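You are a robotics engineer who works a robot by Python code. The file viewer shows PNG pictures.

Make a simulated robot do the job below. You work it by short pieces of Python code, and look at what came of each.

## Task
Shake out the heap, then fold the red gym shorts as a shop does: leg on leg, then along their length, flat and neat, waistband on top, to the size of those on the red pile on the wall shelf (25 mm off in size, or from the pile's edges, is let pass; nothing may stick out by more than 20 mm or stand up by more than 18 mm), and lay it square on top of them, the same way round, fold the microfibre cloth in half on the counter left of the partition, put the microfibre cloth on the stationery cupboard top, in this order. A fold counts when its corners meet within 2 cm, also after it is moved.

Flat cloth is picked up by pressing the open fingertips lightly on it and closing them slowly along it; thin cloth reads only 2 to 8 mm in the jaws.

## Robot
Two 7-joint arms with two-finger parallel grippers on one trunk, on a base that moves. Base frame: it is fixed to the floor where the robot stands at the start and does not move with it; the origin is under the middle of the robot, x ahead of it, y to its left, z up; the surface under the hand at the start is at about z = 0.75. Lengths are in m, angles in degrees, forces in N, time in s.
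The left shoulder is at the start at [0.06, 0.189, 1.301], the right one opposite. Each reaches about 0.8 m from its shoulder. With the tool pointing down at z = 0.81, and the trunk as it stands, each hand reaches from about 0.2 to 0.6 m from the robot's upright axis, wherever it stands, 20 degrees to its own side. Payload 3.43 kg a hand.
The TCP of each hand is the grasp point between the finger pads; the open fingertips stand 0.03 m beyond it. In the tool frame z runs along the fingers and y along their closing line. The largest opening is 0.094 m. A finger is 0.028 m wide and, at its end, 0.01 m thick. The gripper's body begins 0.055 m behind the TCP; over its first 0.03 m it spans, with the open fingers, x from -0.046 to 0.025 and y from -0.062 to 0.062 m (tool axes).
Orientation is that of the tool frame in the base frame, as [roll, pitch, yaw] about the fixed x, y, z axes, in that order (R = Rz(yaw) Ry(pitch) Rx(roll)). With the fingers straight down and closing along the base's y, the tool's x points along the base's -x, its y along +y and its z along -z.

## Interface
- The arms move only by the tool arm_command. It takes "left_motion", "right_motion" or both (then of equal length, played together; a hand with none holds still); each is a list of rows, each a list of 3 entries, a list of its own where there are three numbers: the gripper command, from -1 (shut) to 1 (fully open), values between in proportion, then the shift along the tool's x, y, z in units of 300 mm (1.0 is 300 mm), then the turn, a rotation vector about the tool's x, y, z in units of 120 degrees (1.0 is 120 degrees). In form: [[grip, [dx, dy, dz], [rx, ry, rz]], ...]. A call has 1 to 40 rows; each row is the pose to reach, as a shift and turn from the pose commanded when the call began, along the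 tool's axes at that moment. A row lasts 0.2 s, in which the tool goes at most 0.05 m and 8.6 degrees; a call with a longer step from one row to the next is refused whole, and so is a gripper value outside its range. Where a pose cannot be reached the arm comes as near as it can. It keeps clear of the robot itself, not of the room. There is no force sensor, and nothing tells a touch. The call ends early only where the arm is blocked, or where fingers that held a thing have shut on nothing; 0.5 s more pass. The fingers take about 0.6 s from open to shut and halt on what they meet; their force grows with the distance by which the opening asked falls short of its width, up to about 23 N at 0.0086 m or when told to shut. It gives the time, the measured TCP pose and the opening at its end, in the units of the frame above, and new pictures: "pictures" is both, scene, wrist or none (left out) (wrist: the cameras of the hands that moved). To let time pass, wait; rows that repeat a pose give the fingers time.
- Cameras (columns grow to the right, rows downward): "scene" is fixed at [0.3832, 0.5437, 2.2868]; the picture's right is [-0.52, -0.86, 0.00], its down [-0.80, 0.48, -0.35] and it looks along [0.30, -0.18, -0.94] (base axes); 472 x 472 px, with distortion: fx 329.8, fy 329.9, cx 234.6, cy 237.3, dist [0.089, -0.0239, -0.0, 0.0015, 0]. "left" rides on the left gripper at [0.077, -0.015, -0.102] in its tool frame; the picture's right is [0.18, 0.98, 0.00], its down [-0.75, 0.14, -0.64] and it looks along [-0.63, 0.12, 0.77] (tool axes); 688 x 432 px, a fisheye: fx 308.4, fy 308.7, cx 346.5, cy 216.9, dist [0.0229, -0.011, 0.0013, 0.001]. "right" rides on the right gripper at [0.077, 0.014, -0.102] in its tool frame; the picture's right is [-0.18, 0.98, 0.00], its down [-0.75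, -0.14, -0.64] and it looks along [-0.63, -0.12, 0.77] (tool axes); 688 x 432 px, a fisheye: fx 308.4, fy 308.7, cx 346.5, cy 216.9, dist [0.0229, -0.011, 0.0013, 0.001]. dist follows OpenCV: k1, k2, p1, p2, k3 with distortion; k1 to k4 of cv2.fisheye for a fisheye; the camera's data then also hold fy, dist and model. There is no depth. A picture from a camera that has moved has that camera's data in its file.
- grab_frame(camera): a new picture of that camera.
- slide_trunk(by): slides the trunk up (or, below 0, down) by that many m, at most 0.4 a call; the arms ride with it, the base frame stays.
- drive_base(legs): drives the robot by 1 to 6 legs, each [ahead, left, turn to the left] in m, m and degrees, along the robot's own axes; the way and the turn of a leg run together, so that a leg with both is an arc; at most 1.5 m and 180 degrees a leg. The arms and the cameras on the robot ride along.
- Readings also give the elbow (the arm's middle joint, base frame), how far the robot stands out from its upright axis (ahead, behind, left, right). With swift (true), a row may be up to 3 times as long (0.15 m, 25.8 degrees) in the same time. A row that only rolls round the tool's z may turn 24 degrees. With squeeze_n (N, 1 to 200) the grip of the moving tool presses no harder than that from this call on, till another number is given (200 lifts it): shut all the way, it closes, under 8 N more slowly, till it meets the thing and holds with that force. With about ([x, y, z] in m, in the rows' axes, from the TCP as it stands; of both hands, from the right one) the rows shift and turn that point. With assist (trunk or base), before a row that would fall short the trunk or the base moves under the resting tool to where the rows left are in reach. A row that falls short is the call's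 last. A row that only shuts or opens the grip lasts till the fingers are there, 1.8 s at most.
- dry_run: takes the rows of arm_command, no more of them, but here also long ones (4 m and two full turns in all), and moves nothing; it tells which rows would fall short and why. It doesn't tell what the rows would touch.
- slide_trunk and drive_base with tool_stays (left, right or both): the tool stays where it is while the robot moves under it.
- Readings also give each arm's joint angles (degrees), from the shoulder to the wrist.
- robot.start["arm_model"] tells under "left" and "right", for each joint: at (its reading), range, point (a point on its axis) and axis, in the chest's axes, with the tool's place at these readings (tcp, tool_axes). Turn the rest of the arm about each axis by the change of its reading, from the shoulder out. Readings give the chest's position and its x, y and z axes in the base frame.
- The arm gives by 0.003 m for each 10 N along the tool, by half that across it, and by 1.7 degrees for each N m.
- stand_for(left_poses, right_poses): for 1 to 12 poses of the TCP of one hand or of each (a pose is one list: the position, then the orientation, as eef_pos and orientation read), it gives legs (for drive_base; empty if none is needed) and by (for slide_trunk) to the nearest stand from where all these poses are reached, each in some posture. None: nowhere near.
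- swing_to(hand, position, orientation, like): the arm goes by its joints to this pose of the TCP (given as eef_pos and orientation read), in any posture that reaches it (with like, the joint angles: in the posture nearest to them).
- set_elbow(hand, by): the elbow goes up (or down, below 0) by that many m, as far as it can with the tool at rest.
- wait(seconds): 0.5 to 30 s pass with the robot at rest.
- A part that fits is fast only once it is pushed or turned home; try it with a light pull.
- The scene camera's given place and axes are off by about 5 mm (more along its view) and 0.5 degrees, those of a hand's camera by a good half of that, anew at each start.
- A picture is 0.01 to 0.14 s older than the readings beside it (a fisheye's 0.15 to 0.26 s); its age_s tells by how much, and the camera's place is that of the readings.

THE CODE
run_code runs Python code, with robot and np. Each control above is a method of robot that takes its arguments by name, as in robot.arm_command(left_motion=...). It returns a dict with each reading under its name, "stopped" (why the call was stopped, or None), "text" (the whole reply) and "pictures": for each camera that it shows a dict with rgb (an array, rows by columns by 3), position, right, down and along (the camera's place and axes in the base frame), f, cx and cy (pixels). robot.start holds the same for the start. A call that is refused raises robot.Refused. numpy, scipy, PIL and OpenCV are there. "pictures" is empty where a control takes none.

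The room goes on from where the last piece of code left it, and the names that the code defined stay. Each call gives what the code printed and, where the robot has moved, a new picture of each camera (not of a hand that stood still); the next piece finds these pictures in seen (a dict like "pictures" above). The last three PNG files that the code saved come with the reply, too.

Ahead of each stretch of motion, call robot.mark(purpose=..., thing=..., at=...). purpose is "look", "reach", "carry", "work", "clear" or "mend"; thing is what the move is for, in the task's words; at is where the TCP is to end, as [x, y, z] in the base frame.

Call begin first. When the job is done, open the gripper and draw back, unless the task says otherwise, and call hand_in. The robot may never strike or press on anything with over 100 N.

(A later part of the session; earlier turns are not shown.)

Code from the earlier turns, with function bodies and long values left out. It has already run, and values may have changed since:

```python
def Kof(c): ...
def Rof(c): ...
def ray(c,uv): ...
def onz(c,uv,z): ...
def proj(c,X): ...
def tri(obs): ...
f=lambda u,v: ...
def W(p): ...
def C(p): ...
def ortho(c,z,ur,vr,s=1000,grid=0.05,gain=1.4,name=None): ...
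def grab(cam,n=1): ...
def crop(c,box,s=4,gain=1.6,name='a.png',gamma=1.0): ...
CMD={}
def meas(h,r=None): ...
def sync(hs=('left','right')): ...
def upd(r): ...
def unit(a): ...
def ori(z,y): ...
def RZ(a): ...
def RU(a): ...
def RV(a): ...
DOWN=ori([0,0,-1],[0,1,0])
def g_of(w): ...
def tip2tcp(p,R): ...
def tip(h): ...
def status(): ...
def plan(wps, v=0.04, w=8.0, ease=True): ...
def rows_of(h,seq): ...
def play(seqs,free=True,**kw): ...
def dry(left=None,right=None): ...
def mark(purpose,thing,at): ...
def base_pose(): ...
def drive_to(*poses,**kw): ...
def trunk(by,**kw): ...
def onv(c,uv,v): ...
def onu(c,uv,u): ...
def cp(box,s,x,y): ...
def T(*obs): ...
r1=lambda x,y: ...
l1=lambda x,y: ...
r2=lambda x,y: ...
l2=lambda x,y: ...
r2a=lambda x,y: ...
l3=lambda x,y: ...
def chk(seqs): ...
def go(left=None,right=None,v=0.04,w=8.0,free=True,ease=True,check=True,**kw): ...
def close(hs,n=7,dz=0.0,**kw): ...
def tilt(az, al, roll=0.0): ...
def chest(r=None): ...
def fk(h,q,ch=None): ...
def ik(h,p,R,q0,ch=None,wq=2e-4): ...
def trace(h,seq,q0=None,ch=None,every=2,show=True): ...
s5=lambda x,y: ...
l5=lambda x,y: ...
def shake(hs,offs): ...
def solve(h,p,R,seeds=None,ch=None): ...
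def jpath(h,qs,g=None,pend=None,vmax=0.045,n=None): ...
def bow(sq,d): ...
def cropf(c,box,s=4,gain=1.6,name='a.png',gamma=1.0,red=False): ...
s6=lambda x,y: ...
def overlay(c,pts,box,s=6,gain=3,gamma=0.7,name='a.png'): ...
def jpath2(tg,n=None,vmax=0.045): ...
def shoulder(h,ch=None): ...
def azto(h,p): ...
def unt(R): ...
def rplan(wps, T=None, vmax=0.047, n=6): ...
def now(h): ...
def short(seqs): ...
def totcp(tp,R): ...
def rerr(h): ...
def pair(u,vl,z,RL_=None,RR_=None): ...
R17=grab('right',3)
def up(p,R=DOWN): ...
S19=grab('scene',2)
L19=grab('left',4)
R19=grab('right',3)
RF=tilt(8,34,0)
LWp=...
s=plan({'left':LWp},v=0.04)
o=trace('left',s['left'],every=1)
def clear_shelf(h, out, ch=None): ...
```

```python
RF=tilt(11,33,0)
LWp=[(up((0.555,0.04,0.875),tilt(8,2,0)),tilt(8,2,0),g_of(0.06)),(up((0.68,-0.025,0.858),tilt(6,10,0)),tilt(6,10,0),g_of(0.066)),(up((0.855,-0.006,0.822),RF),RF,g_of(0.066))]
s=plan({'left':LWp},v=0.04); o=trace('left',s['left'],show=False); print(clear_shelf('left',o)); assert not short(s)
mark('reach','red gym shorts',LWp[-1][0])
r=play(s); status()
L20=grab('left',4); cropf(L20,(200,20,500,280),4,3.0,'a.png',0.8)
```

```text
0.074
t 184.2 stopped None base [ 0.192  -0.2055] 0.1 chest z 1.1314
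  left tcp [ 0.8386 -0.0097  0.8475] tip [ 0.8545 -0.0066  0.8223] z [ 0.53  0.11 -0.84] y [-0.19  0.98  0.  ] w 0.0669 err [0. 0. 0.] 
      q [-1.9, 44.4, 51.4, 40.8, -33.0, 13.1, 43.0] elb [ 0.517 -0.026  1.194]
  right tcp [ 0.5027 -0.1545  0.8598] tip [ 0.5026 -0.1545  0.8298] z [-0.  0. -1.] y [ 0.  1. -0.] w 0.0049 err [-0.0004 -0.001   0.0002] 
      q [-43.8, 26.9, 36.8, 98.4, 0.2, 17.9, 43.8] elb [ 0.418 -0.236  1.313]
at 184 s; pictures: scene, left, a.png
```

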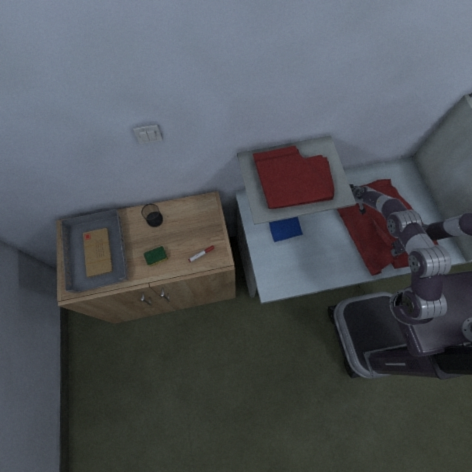

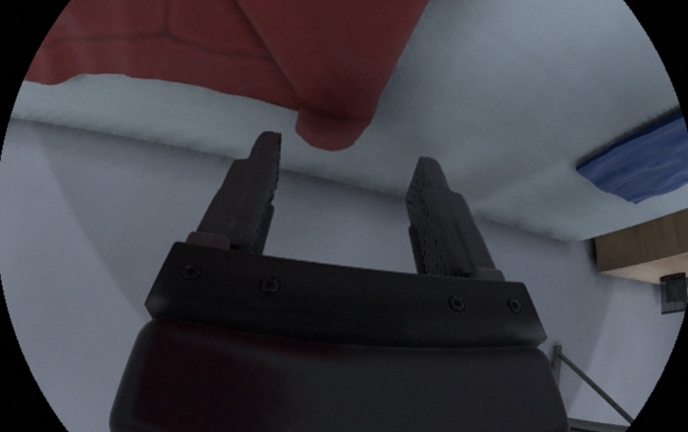

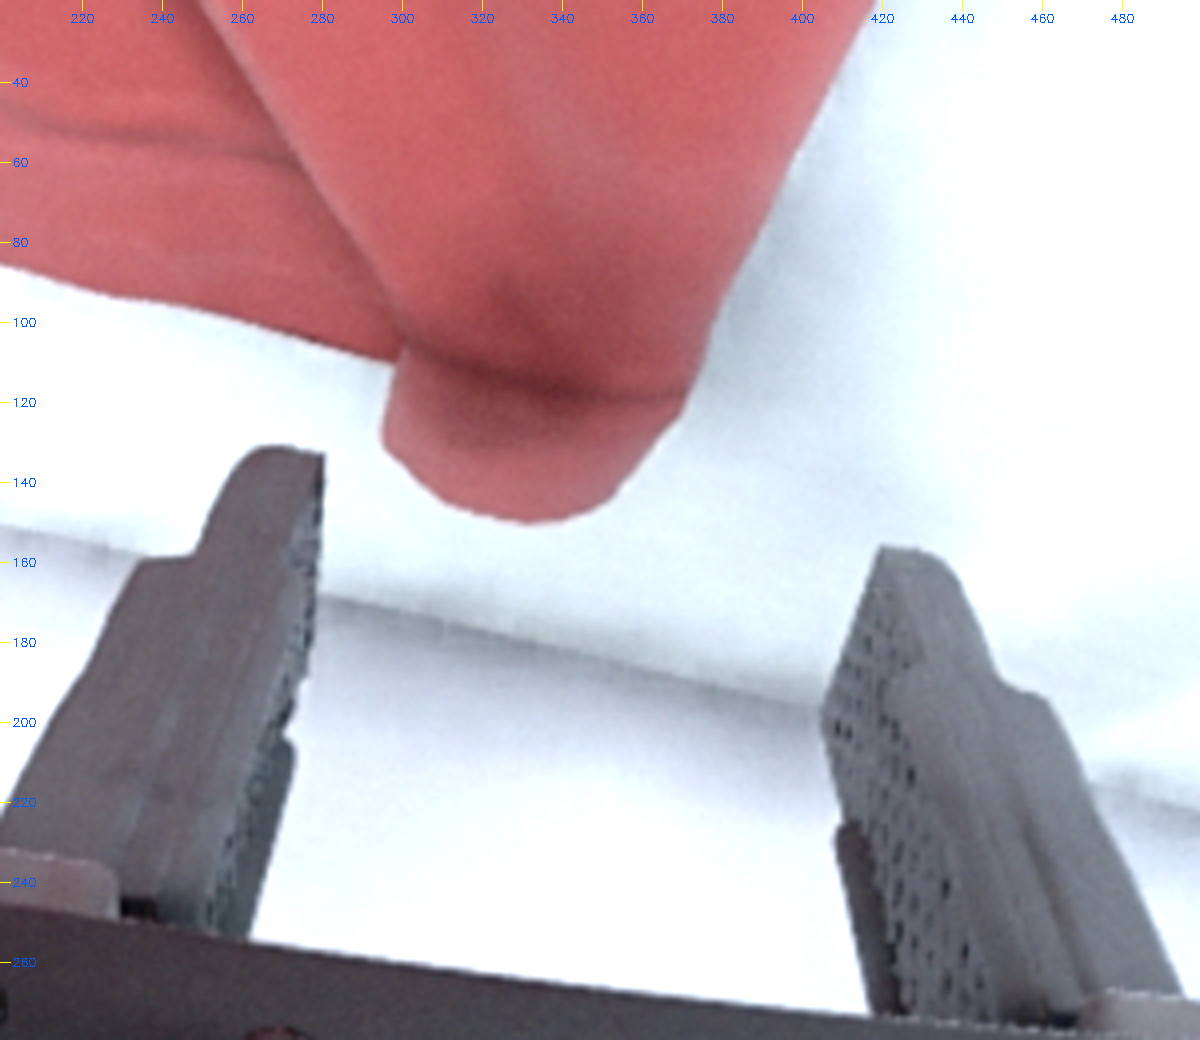

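```python
for n,a,b in [('corner',(295,130),(113,286)),('top',(332,150),(123,289)),('seam at edge',(301,105),(104,268)),('seam apex',(371,118),(131,268)),('band apex',(362,132),(134,280)),('centre seam',(165,35),(62,231))]:
    print(n,T((L20,a),(L19,b)))
```

```text
corner (array([ 0.9329, -0.0278,  0.7637]), [0.004, 0.004])
top (array([ 0.9174, -0.0001,  0.7756]), [0.002, 0.002])
seam at edge (array([ 0.8797, -0.0331,  0.7724]), [0.001, 0.001])
seam apex (array([0.8762, 0.0127, 0.7617]), [0.0074, 0.0074])
band apex (array([0.9016, 0.0164, 0.7616]), [0.0035, 0.0035])
centre seam (array([ 0.8597, -0.1287,  0.7554]), [0.002, 0.002])
at 184 s; pictures: none, as the robot has not moved
```

```python
RF=tilt(8,26,0); tpf=np.array([0.902,-0.005,0.769])
s=plan({'left':[(up(tpf+[-0.008,0,0.03],RF),RF,g_of(0.068)),(up(tpf,RF),RF,None)]},v=[0.02,0.012]); o=trace('left',s['left'],every=2); print(clear_shelf('left',o)); assert not short(s)
mark('reach','red gym shorts',up(tpf,RF))
r=play(s,free=False); status(); print(rerr('left'))
L21=grab('left',3); cropf(L21,(200,20,500,280),4,3.0,'a.png',0.8)
```

```text
0 [ -2.  50.  44.  41. -25.  15.  35.] err 0.000 0.0 elb [ 0.53 -0.02  1.19] wr [ 0.74 -0.03  1.02]
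2 [-0. 71. 25. 30. -8. 28. 15.] err 0.000 0.0 elb [ 0.56 -0.02  1.13] wr [ 0.8  -0.02  1.  ]
4 [-0. 77. 21. 27. -8. 29. 14.] err 0.000 0.0 elb [ 0.56 -0.02  1.11] wr [ 0.8  -0.02  0.98]
0.063
t 185.6 stopped None base [ 0.192  -0.2055] 0.1 chest z 1.1314
  left tcp [ 0.8898 -0.0072  0.7955] tip [ 0.903  -0.0053  0.7686] z [ 0.44  0.06 -0.9 ] y [-0.14  0.99  0.  ] w 0.0669 err [ 0.0009 -0.0003 -0.0005] 
      q [-0.4, 77.3, 18.6, 31.1, -8.5, 27.1, 15.1] elb [ 0.561 -0.02   1.116]
  right tcp [ 0.5028 -0.1544  0.8598] tip [ 0.5027 -0.1544  0.8298] z [-0.  0. -1.] y [ 0.  1. -0.] w 0.0049 err [-0.0003 -0.001   0.0002] 
      q [-43.9, 26.9, 36.8, 98.4, 0.2, 17.9, 43.9] elb [ 0.418 -0.236  1.313]
(array([ 0.0009, -0.0003, -0.0005]), array([ 0.13, -0.28,  0.14]))
at 186 s; pictures: scene, left, a.png
```

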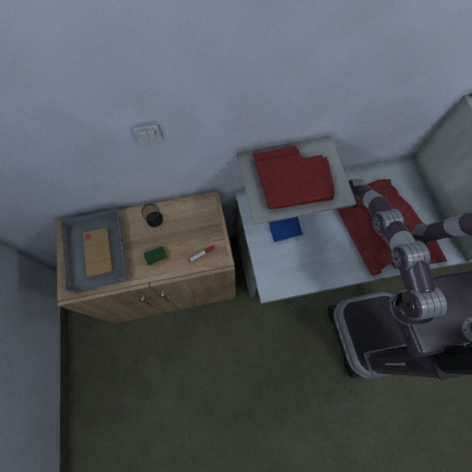

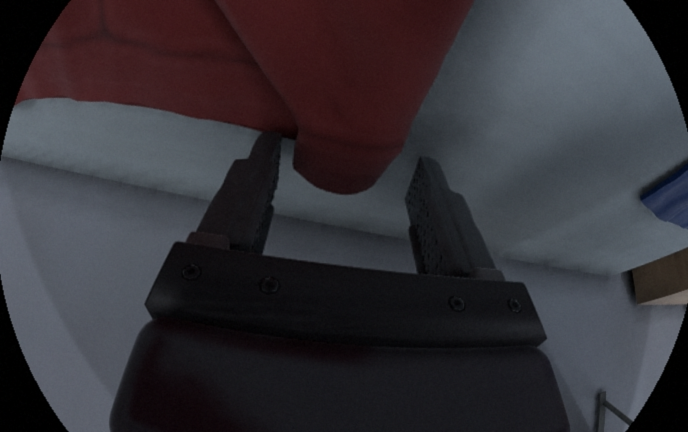

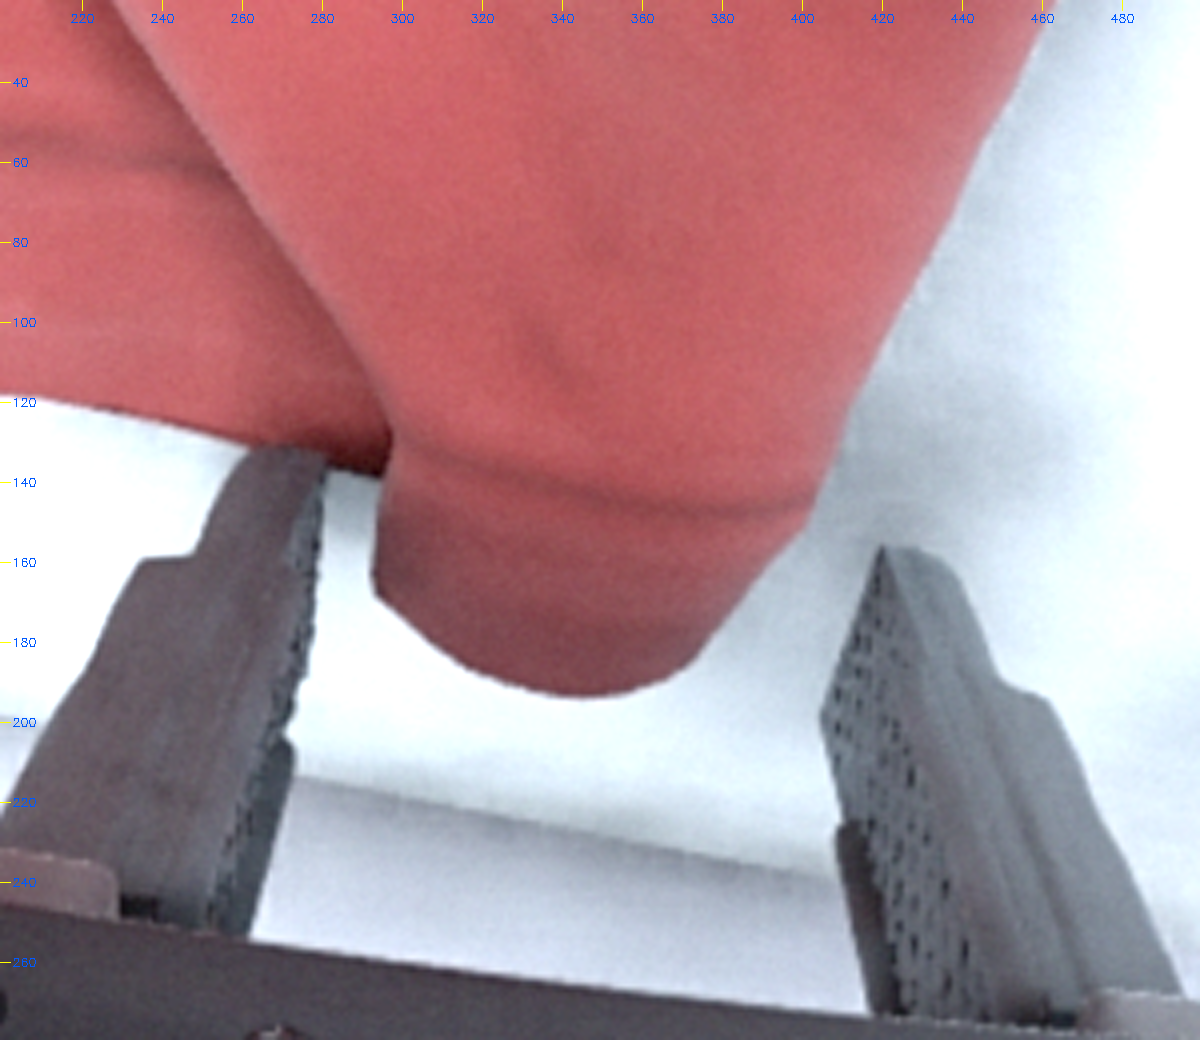

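```python
p,R=meas('left')
for n,a,b in [('corner',(295,130),(293,167)),('top',(332,150),(345,194)),('seam at edge',(301,105),(298,126)),('seam apex',(371,118),(403,146)),('seam mid',(335,116),(345,142)),('centre seam',(165,35),(103,33))]:
    X,e=T((L20,a),(L21,b)); print(n,X,e,'tool',R.T@(X-p))
print(C(onz(L21,[(260,131),(200,118),(100,101)],.758)))
```

```text
corner [ 0.9049 -0.0312  0.7754] [0.0011, 0.0011] tool [-0.0015 -0.026   0.0231]
top [0.9828 0.016  0.7395] [0.0002, 0.0002] tool [-0.0607  0.0097  0.0925]
seam at edge [ 0.8396 -0.0362  0.8031] [0.0007, 0.0007] tool [ 0.0449 -0.0216 -0.0307]
seam apex [0.8732 0.0111 0.772 ] [0.0011, 0.0011] tool [0.0228 0.0204 0.015 ]
seam mid [ 0.8249 -0.0251  0.8156] [0.0016, 0.0016] tool [ 0.051  -0.0085 -0.0477]
centre seam [ 0.8511 -0.1215  0.7644] [0.0009, 0.0009] tool [ 0.0626 -0.1078  0.0036]
[[ 0.9041 -0.0514  0.758 ]
 [ 0.9032 -0.0831  0.758 ]
 [ 0.9021 -0.1445  0.758 ]]
at 186 s; pictures: none, as the robot has not moved
```

```python
mark('work','red gym shorts',CMD['left'][0])
CMD['left']=(CMD['left'][0]+[-0.002,0,-0.001],CMD['left'][1]) if False else CMD['left']
r=close(['left'],n=7,dz=-0.001); status()
L21=grab('left',3); cropf(L21,(100,20,500,280),3,3.0,'a.png',0.8)
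```

```text
t 188.2 stopped None base [ 0.192  -0.2055] 0.1 chest z 1.1314
  left tcp [ 0.8898 -0.0076  0.7953] tip [ 0.9029 -0.0057  0.7684] z [ 0.44  0.06 -0.9 ] y [-0.14  0.99  0.  ] w 0.0068 err [ 0.0008 -0.0008  0.0003] 
      q [-0.5, 77.5, 18.4, 31.0, -8.3, 27.3, 15.1] elb [ 0.561 -0.02   1.115]
  right tcp [ 0.5028 -0.1545  0.8597] tip [ 0.5028 -0.1545  0.8297] z [-0.  0. -1.] y [0. 1. 0.] w 0.0049 err [-0.0003 -0.001   0.0001] 
      q [-43.9, 26.9, 36.8, 98.4, 0.2, 17.9, 43.8] elb [ 0.418 -0.236  1.313]
at 188 s; pictures: scene, left, a.png
```

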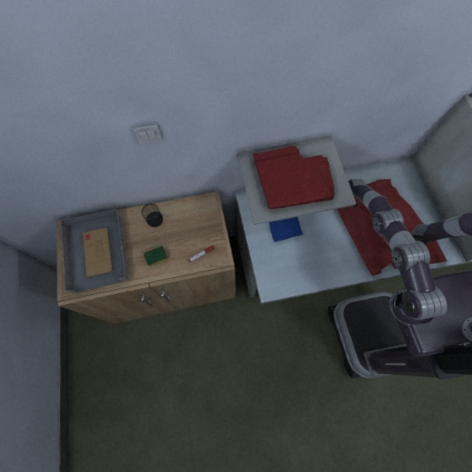

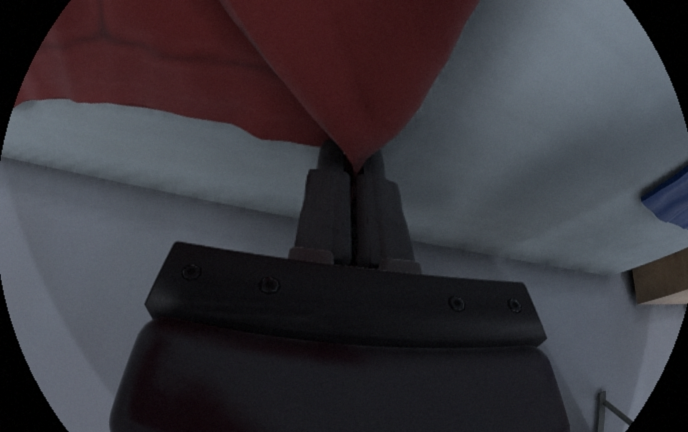

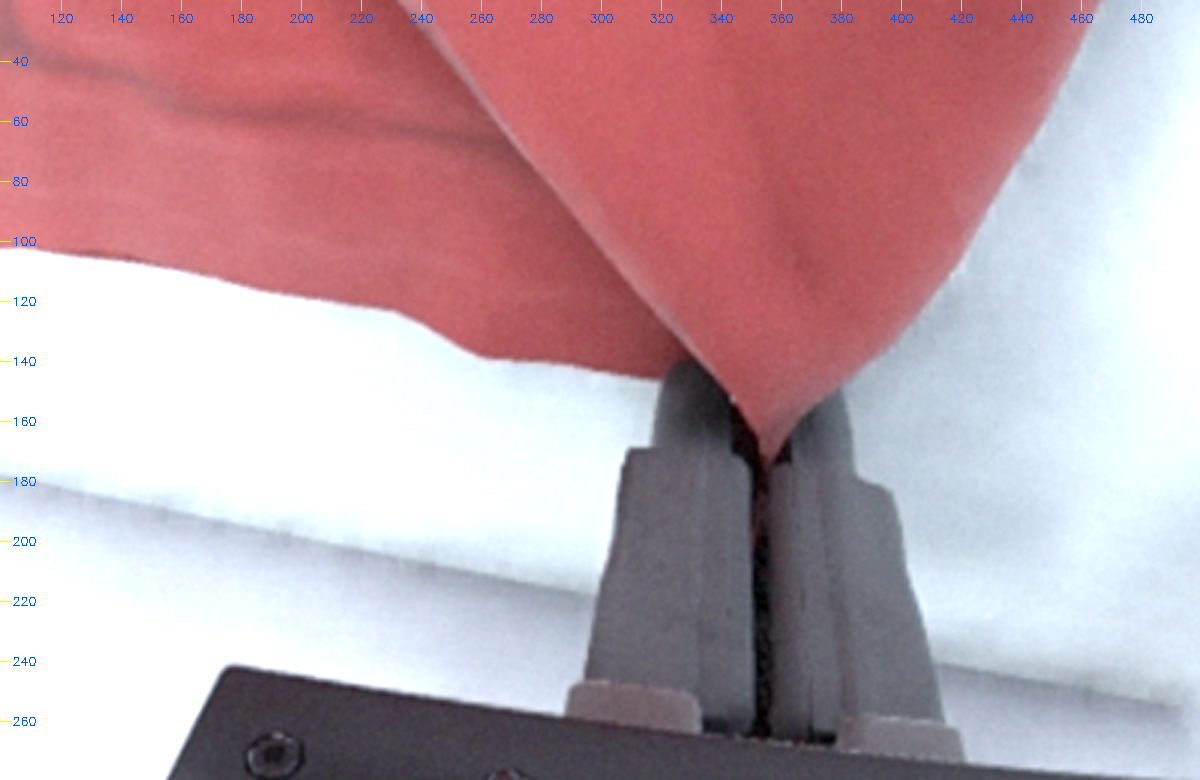

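```python
RB=ori([-0.15,0.05,-1],[0,1,0]); RB0=ori([-0.07,0.03,-1],[0,1,0])
F1,F2,F3=tilt(4,28,0),tilt(-3,31,0),tilt(-8,35,0)
LWp=[(up((0.898,-0.05,0.815),F1),F1,None),(up((0.897,-0.14,0.838),F2),F2,None),(up((0.897,-0.222,0.81),F3),F3,None)]
RWp=[(up((0.492,-0.195,0.85)),DOWN,None),(up((0.474,-0.265,0.85),RB0),RB0,None),(up((0.465,-0.335,0.805),RB),RB,None)]
s=plan({'left':LWp,'right':RWp},v=0.022)
o=trace('left',s['left'],every=2); _=trace('right',s['right'],every=2); print(clear_shelf('left',o),short(s))
print([round(float(np.linalg.norm(a[0]+.03*a[1][:,2]-b[0]-.03*b[1][:,2])),3) for a,b in zip(s['left'],s['right'])])
```

```text
0 [-1. 76. 19. 32. -8. 27. 15.] err 0.000 0.0 elb [ 0.56 -0.02  1.12] wr [ 0.8  -0.02  0.99]
2 [ -4.  66.  24.  38. -10.  24.  16.] err 0.000 0.0 elb [ 0.56 -0.04  1.16] wr [ 0.79 -0.05  1.02]
4 [ -8.  63.  26.  40. -11.  23.  18.] err 0.000 0.0 elb [ 0.55 -0.06  1.17] wr [ 0.78 -0.09  1.03]
6 [-13.  62.  26.  39. -14.  23.  21.] err 0.000 0.0 elb [ 0.55 -0.08  1.18] wr [ 0.78 -0.14  1.04]
8 [-18.  66.  25.  35. -18.  21.  26.] err 0.000 0.0 elb [ 0.54 -0.11  1.16] wr [ 0.77 -0.18  1.02]
10 [-20.  71.  24.  31. -20.  21.  29.] err 0.000 0.0 elb [ 0.54 -0.12  1.13] wr [ 0.76 -0.2   1.  ]
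0 [-43.  26.  37.  99.   0.  18.  43.] err 0.000 0.0 elb [ 0.42 -0.24  1.32] wr [ 0.5  -0.16  1.07]
2 [-40.  20.  38. 106.   0.  16.  40.] err 0.000 0.0 elb [ 0.41 -0.26  1.34] wr [ 0.49 -0.19  1.08]
4 [-34.  16.  42. 110.   8.  14.  27.] err 0.000 0.0 elb [ 0.41 -0.28  1.34] wr [ 0.49 -0.23  1.08]
6 [-26.  11.  47. 112.  15.  14.  12.] err 0.000 0.0 elb [ 0.42 -0.31  1.34] wr [ 0.49 -0.27  1.08]
8 [-17.  10.  54. 109.  19.  13.  -2.] err 0.000 0.0 elb [ 0.43 -0.34  1.33] wr [ 0.5  -0.32  1.06]
10 [-11.  13.  58. 105.  21.  13. -10.] err 0.000 0.0 elb [ 0.45 -0.36  1.3 ] wr [ 0.5  -0.35  1.04]
0.067 []
[0.43, 0.431, 0.432, 0.434, 0.437, 0.439, 0.441, 0.443, 0.445, 0.446, 0.447]
at 188 s; pictures: scene
```

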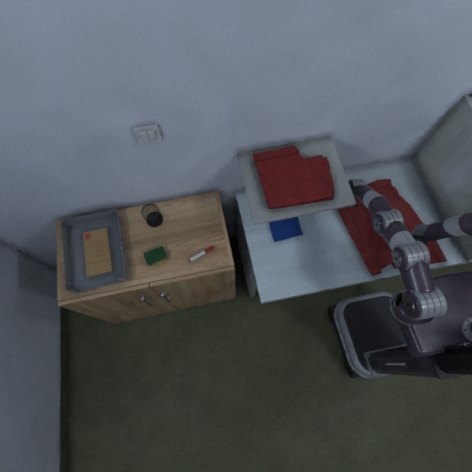

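```python
mark('work','red gym shorts',LWp[-1][0])
r=play(s); status()
L22=grab('left',3); R22=grab('right',3); S22=grab('scene',3)
cropf(L22,(60,0,600,280),2,3.0,'a.png',0.8); cropf(R22,(100,0,680,280),2,2.2,'c.png',0.8); _=ortho(S22,.76,(0.35,1.0),(-0.52,0.1),s=1500,gain=1.8,name='b.png')
```

```text
t 191.7 stopped None base [ 0.192  -0.2055] 0.1 chest z 1.1314
  left tcp [ 0.8805 -0.2202  0.8342] tip [ 0.8977 -0.2225  0.8097] z [ 0.57 -0.08 -0.82] y [0.14 0.99 0.  ] w 0.0068 err [0. 0. 0.] 
      q [-20.2, 70.4, 24.6, 31.6, -21.9, 19.9, 30.6] elb [ 0.538 -0.123  1.137]
  right tcp [ 0.4692 -0.3375  0.8349] tip [ 0.4648 -0.3359  0.8053] z [-0.15  0.06 -0.99] y [0.01 1.   0.06] w 0.0053 err [0. 0. 0.] 
      q [-10.7, 13.2, 57.5, 105.6, 22.5, 12.2, -11.4] elb [ 0.446 -0.358  1.306]
at 192 s; pictures: scene, right, left, a.png, c.png, b.png
```

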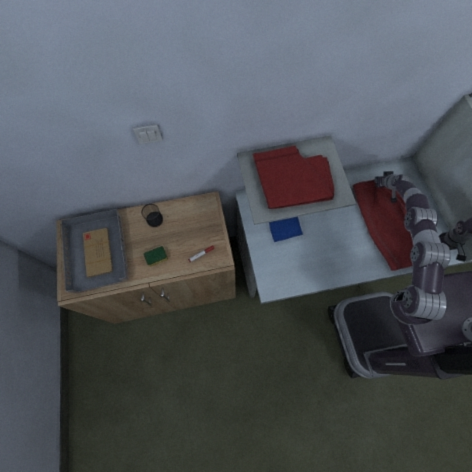

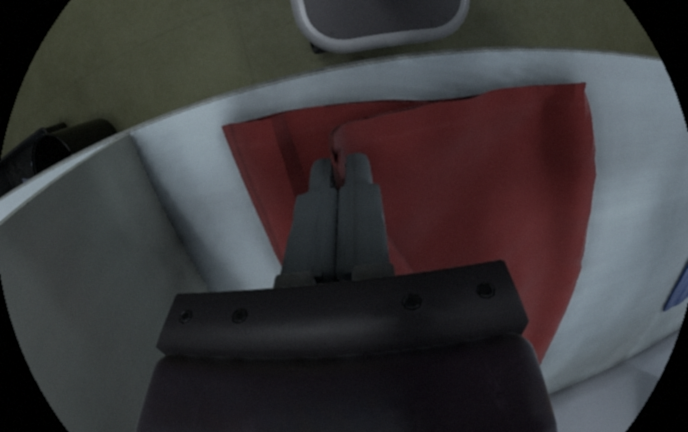

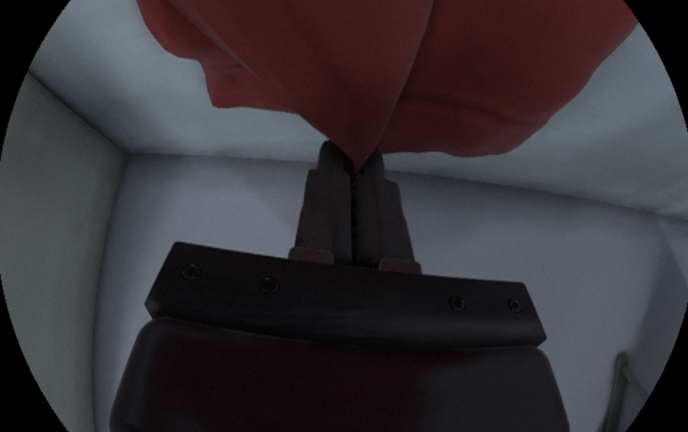

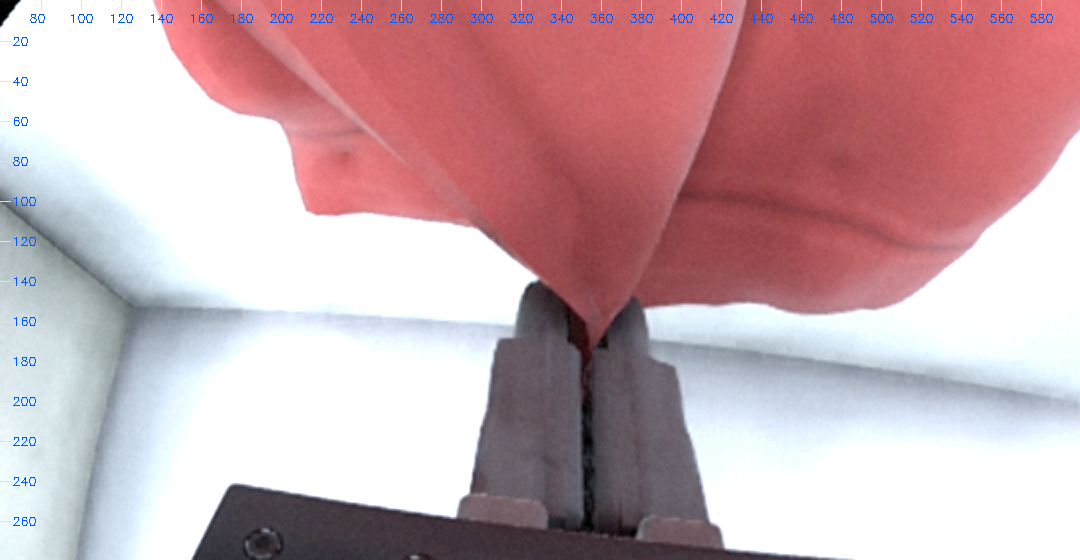

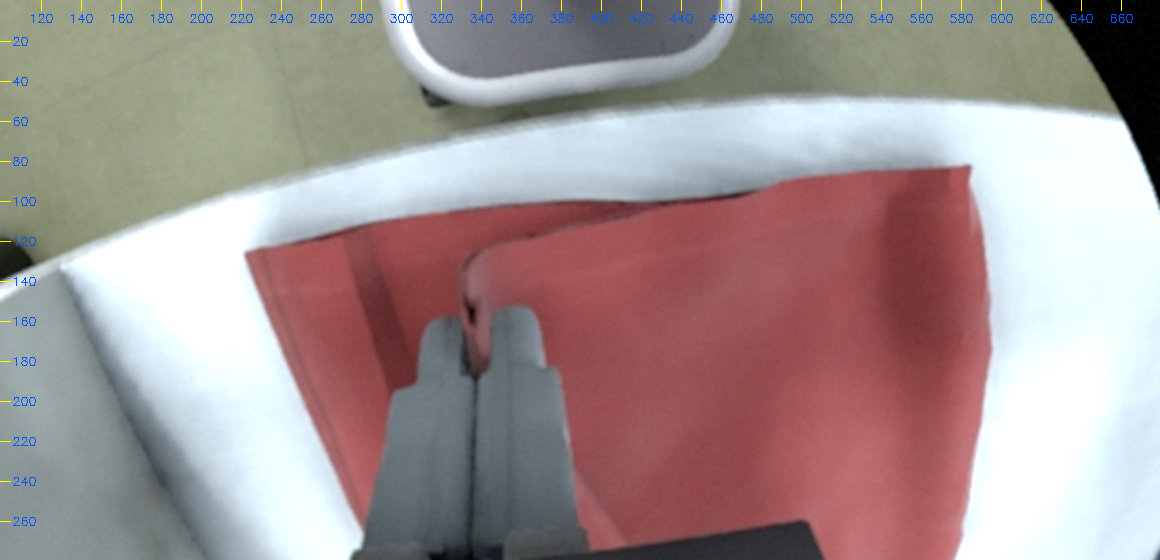

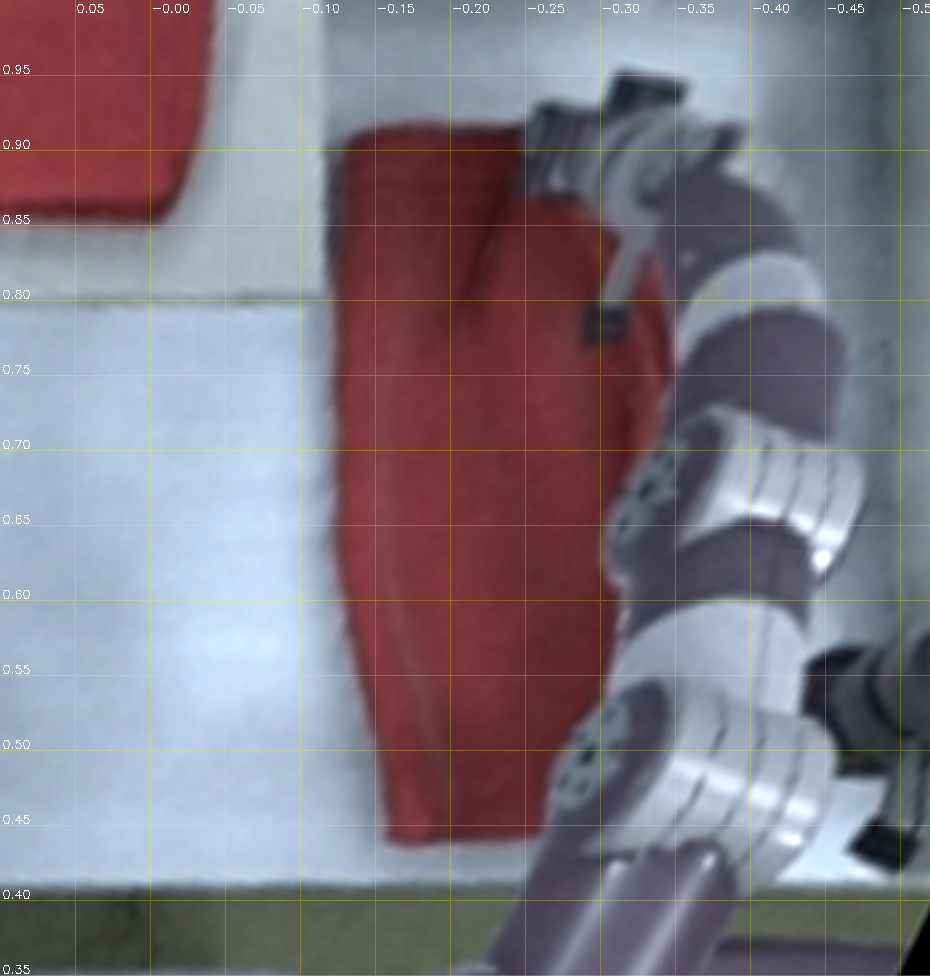

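```python
def sc(u,v,z=0.76): return proj(S22,W([(u,v,z)]))[0]
print('inner hem upper',T((R22,(585,83)),(S22,sc(0.44,-0.157))), C(onz(R22,[(585,83)],.758)))
print('lower hem corner',C(onz(R22,[(222,126)],.753)))
print('lower waist corner',C(onz(L22,[(213,106)],.762)),C(onz(L22,[(213,106)],.77)),T((L22,(213,106)),(R17,(342,105))))
for z in (0.765,0.775,0.785): print(z,'apex',C(onz(L22,[(545,122),(510,150),(480,156),(400,152),(400,98),(500,118)],z)).round(3).tolist())
print('scene apex',[C(onz(S22,[sc(0.86,-0.117),sc(0.915,-0.15)],z)).round(3).tolist() for z in (0.765,0.775,0.785)])
cropf(L22,(260,90,440,230),7,3.5,'a.png',0.75)
```

```text
inner hem upper (array([ 0.4413, -0.1561,  0.7621]), [0.0016, 0.0016]) [[ 0.4437 -0.152   0.758 ]]
lower hem corner [[ 0.4377 -0.413   0.753 ]]
lower waist corner [[ 0.9188 -0.317   0.762 ]] [[ 0.9071 -0.3099  0.77  ]] (array([ 0.9021, -0.3104,  0.7702]), [0.0036, 0.0036])
0.765 apex [[0.891, -0.107, 0.765], [0.932, -0.111, 0.765], [0.948, -0.128, 0.765], [0.959, -0.187, 0.765], [0.895, -0.197, 0.765], [0.898, -0.136, 0.765]]
0.775 apex [[0.879, -0.117, 0.775], [0.915, -0.121, 0.775], [0.93, -0.136, 0.775], [0.94, -0.189, 0.775], [0.882, -0.199, 0.775], [0.885, -0.143, 0.775]]
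0.785 apex [[0.866, -0.127, 0.785], [0.899, -0.131, 0.785], [0.912, -0.144, 0.785], [0.921, -0.192, 0.785], [0.869, -0.201, 0.785], [0.872, -0.151, 0.785]]
scene apex [[[0.858, -0.115, 0.765], [0.913, -0.147, 0.765]], [[0.853, -0.11, 0.775], [0.908, -0.142, 0.775]], [[0.849, -0.105, 0.785], [0.903, -0.137, 0.785]]]
at 192 s; pictures: a.png
```

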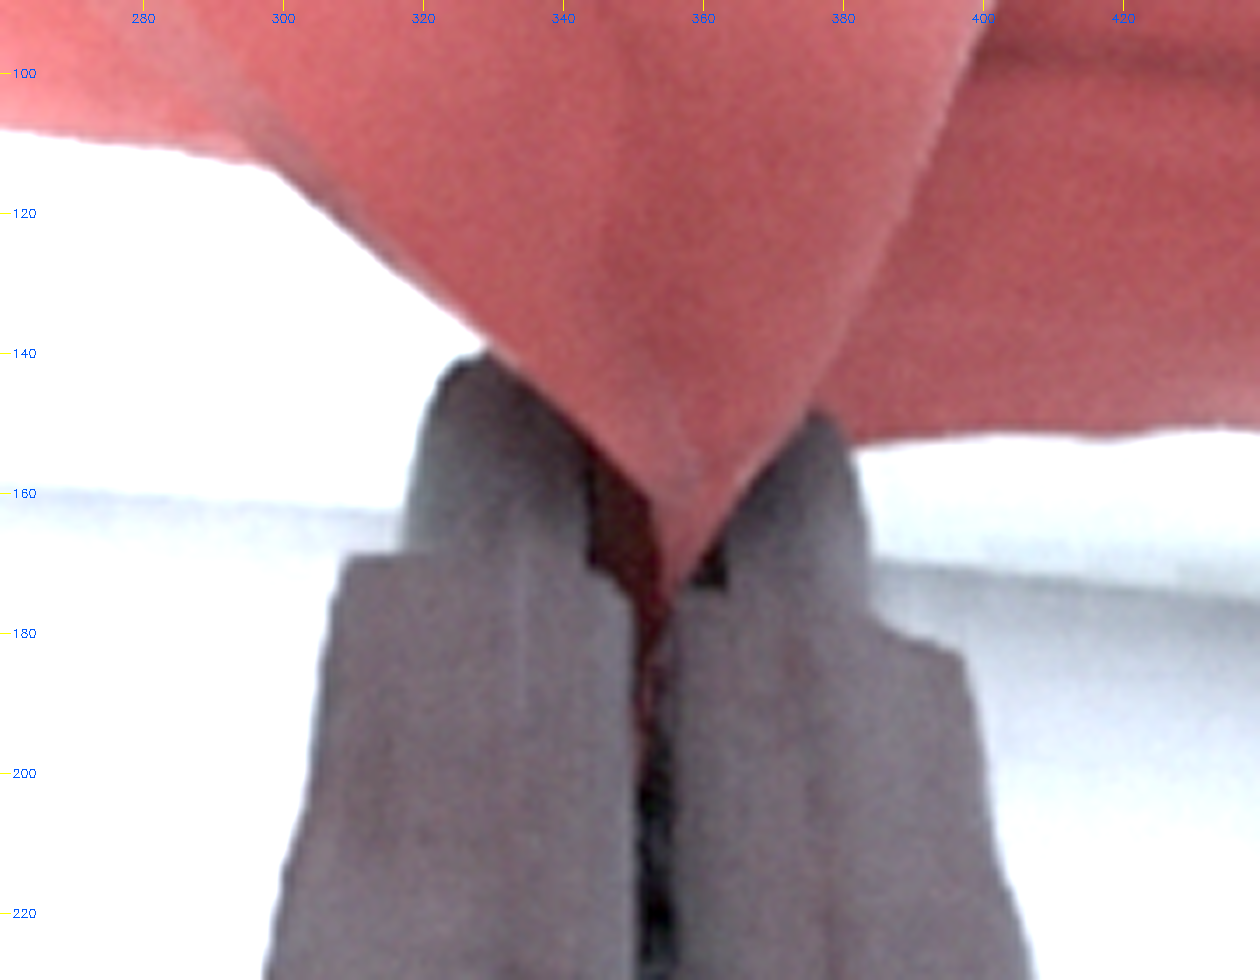

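```python
F4=tilt(-10,38,0); RB2=ori([-0.13,0.03,-1],[0,1,0])
LWp=[(up((0.897,-0.255,0.792),F4),F4,None),(up((0.897,-0.266,0.778),F4),F4,None)]
RWp=[(up((0.462,-0.360,0.778),RB2),RB2,None),(up((0.461,-0.369,0.761),RB2),RB2,None)]
s=plan({'left':LWp,'right':RWp},v=0.012)
o=trace('left',s['left'],every=2); assert not short(s)
mark('work','red gym shorts',LWp[-1][0])
r=play(s); status()
L23=grab('left',3); R23=grab('right',3); S23=grab('scene',3)
cropf(L23,(60,0,600,280),2,3.0,'a.png',0.8); cropf(R23,(100,0,680,280),2,2.2,'c.png',0.8); _=ortho(S23,.76,(0.35,1.0),(-0.52,0.1),s=1500,gain=1.8,name='b.png')
```

```text
0 [-21.  72.  24.  30. -22.  20.  31.] err 0.000 0.0 elb [ 0.54 -0.12  1.13] wr [ 0.76 -0.21  1.  ]
2 [-23.  77.  23.  26. -25.  19.  34.] err 0.000 0.0 elb [ 0.53 -0.14  1.11] wr [ 0.75 -0.23  0.98]
4 [-24.  83.  18.  23. -25.  21.  35.] err 0.000 0.0 elb [ 0.53 -0.14  1.09] wr [ 0.75 -0.24  0.96]
t 193.5 stopped None base [ 0.192  -0.2055] 0.1 chest z 1.1315
  left tcp [ 0.8791 -0.2622  0.8022] tip [ 0.8973 -0.2655  0.7785] z [ 0.6  -0.11 -0.79] y [ 0.18  0.98 -0.  ] w 0.0068 err [0. 0. 0.] 
      q [-23.9, 81.5, 19.7, 23.5, -25.1, 19.8, 34.7] elb [ 0.532 -0.142  1.091]
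  right tcp [ 0.4649 -0.3697  0.7916] tip [ 0.461  -0.3689  0.7619] z [-0.13  0.03 -0.99] y [0.   1.   0.03] w 0.0065 err [0. 0. 0.] 
      q [-4.7, 18.2, 65.1, 98.4, 21.8, 6.0, -17.0] elb [ 0.462 -0.377  1.267]
at 194 s; pictures: scene, right, left, a.png, c.png, b.png
```

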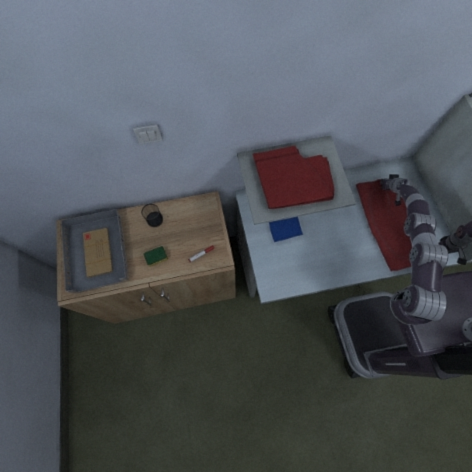

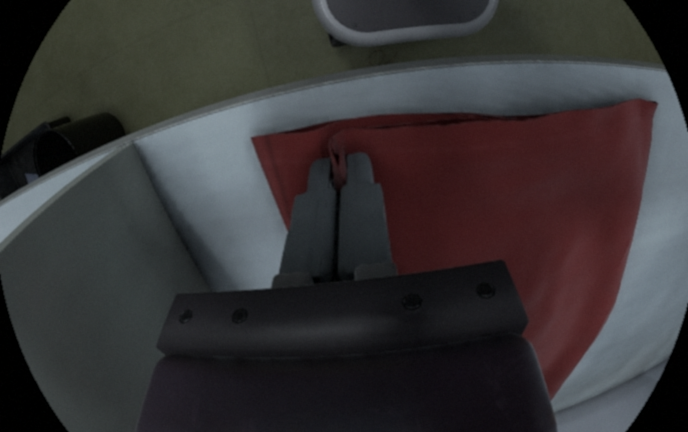

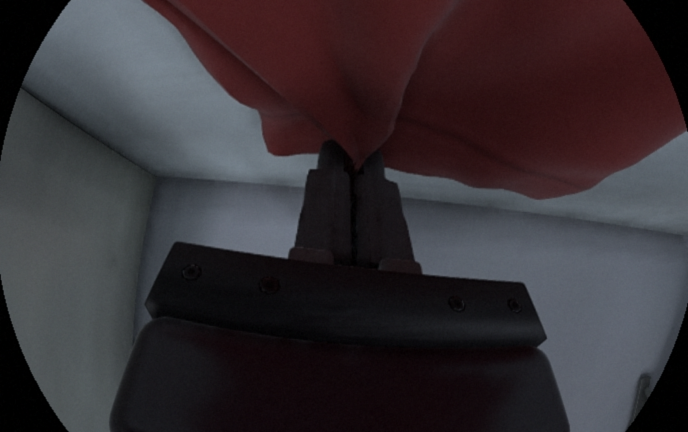

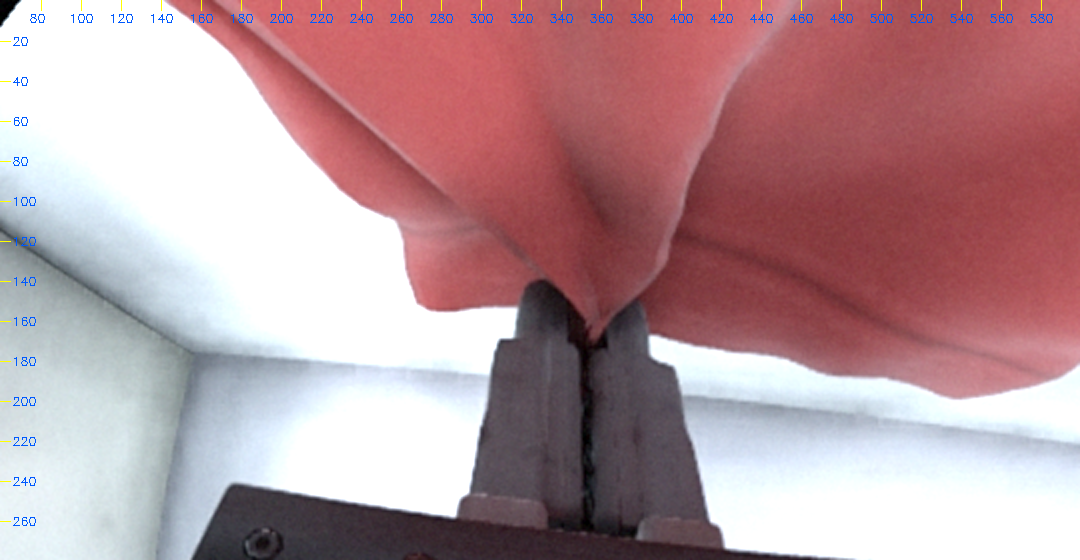

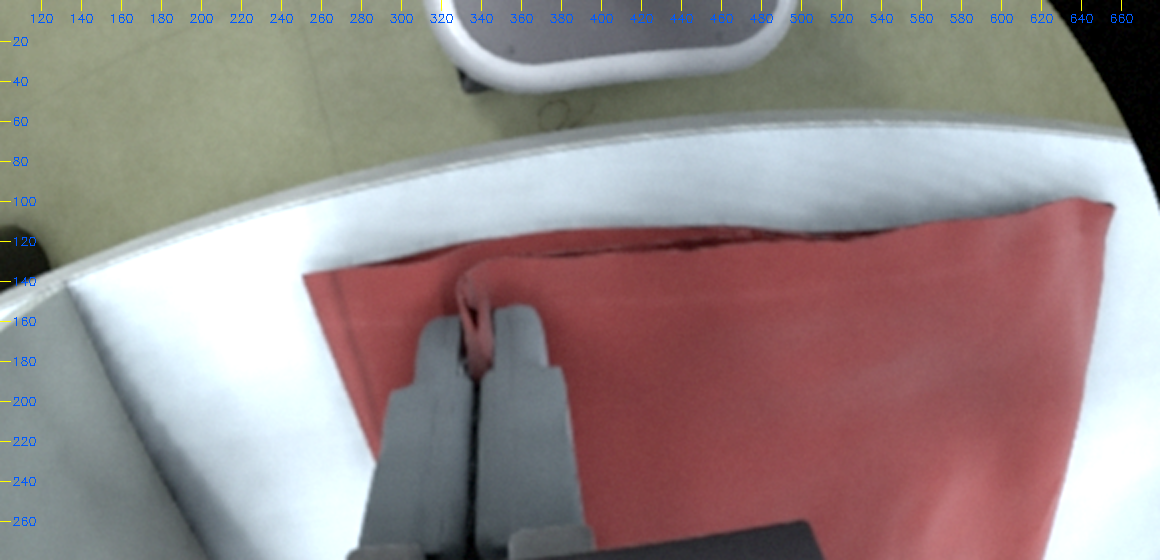

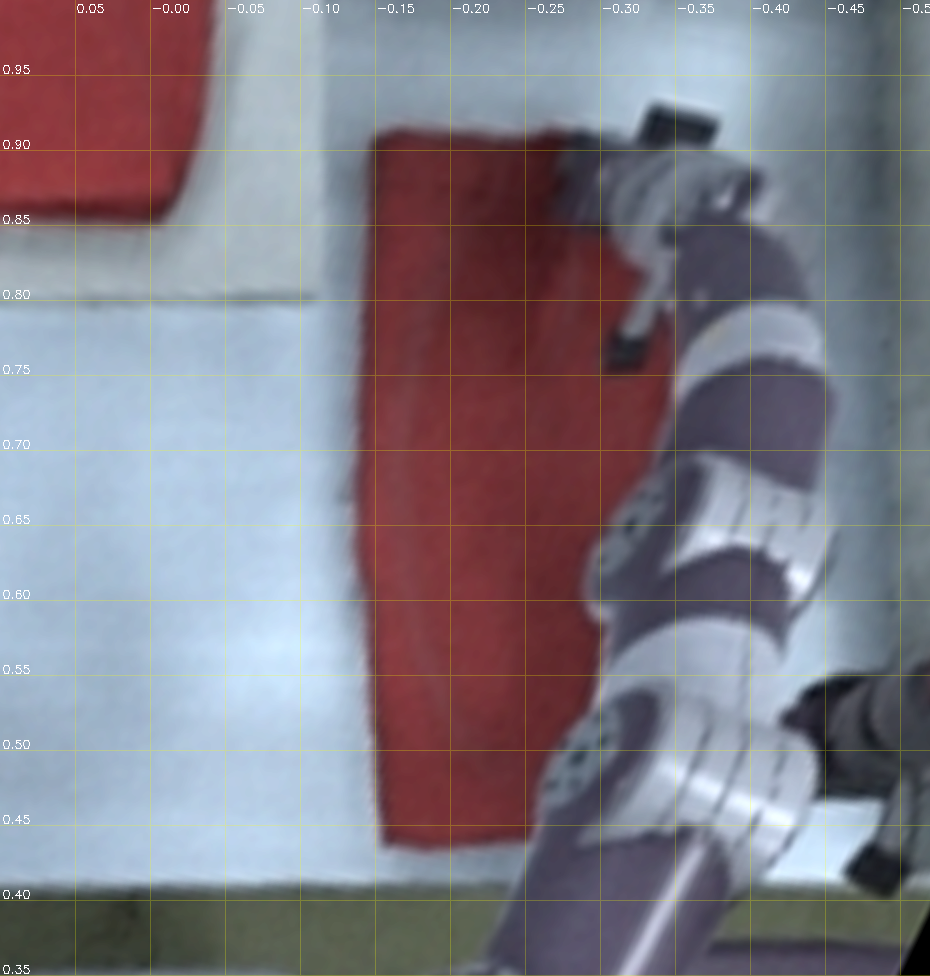

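```python
print('inner upper',[C(onz(R23,[(657,103)],z))[0] for z in (.755,.76,.765)], T((R23,(657,103)),(S23,proj(S23,W([(0.437,-0.155,0.76)]))[0])))
print('lower outer',C(onz(R23,[(251,137)],.752)),T((R23,(251,137)),(R22,(222,126)),(R19,(67,129))))
print('lower waist',T((L23,(269,152)),(L22,(213,106)),(R17,(342,105))))
_=ortho(R23,.756,(0.40,0.62),(-0.45,-0.10),s=3600,grid=0.02,gain=2.2,name='a.png')
cropf(R23,(290,110,400,210),10,2.6,'b.png',0.8)
```

```text
inner upper [array([ 0.443 , -0.1513,  0.755 ]), array([ 0.4416, -0.1583,  0.76  ]), array([ 0.4401, -0.1653,  0.765 ])] (array([ 0.4397, -0.1563,  0.7582]), [0.0023, 0.0023])
lower outer [[ 0.4374 -0.4149  0.752 ]] (array([ 0.4399, -0.4165,  0.7471]), [0.0014, 0.0015, 0.0027])
lower waist (array([ 0.902 , -0.3101,  0.7707]), [0.0008, 0.0032, 0.004])
at 194 s; pictures: a.png, b.png
```

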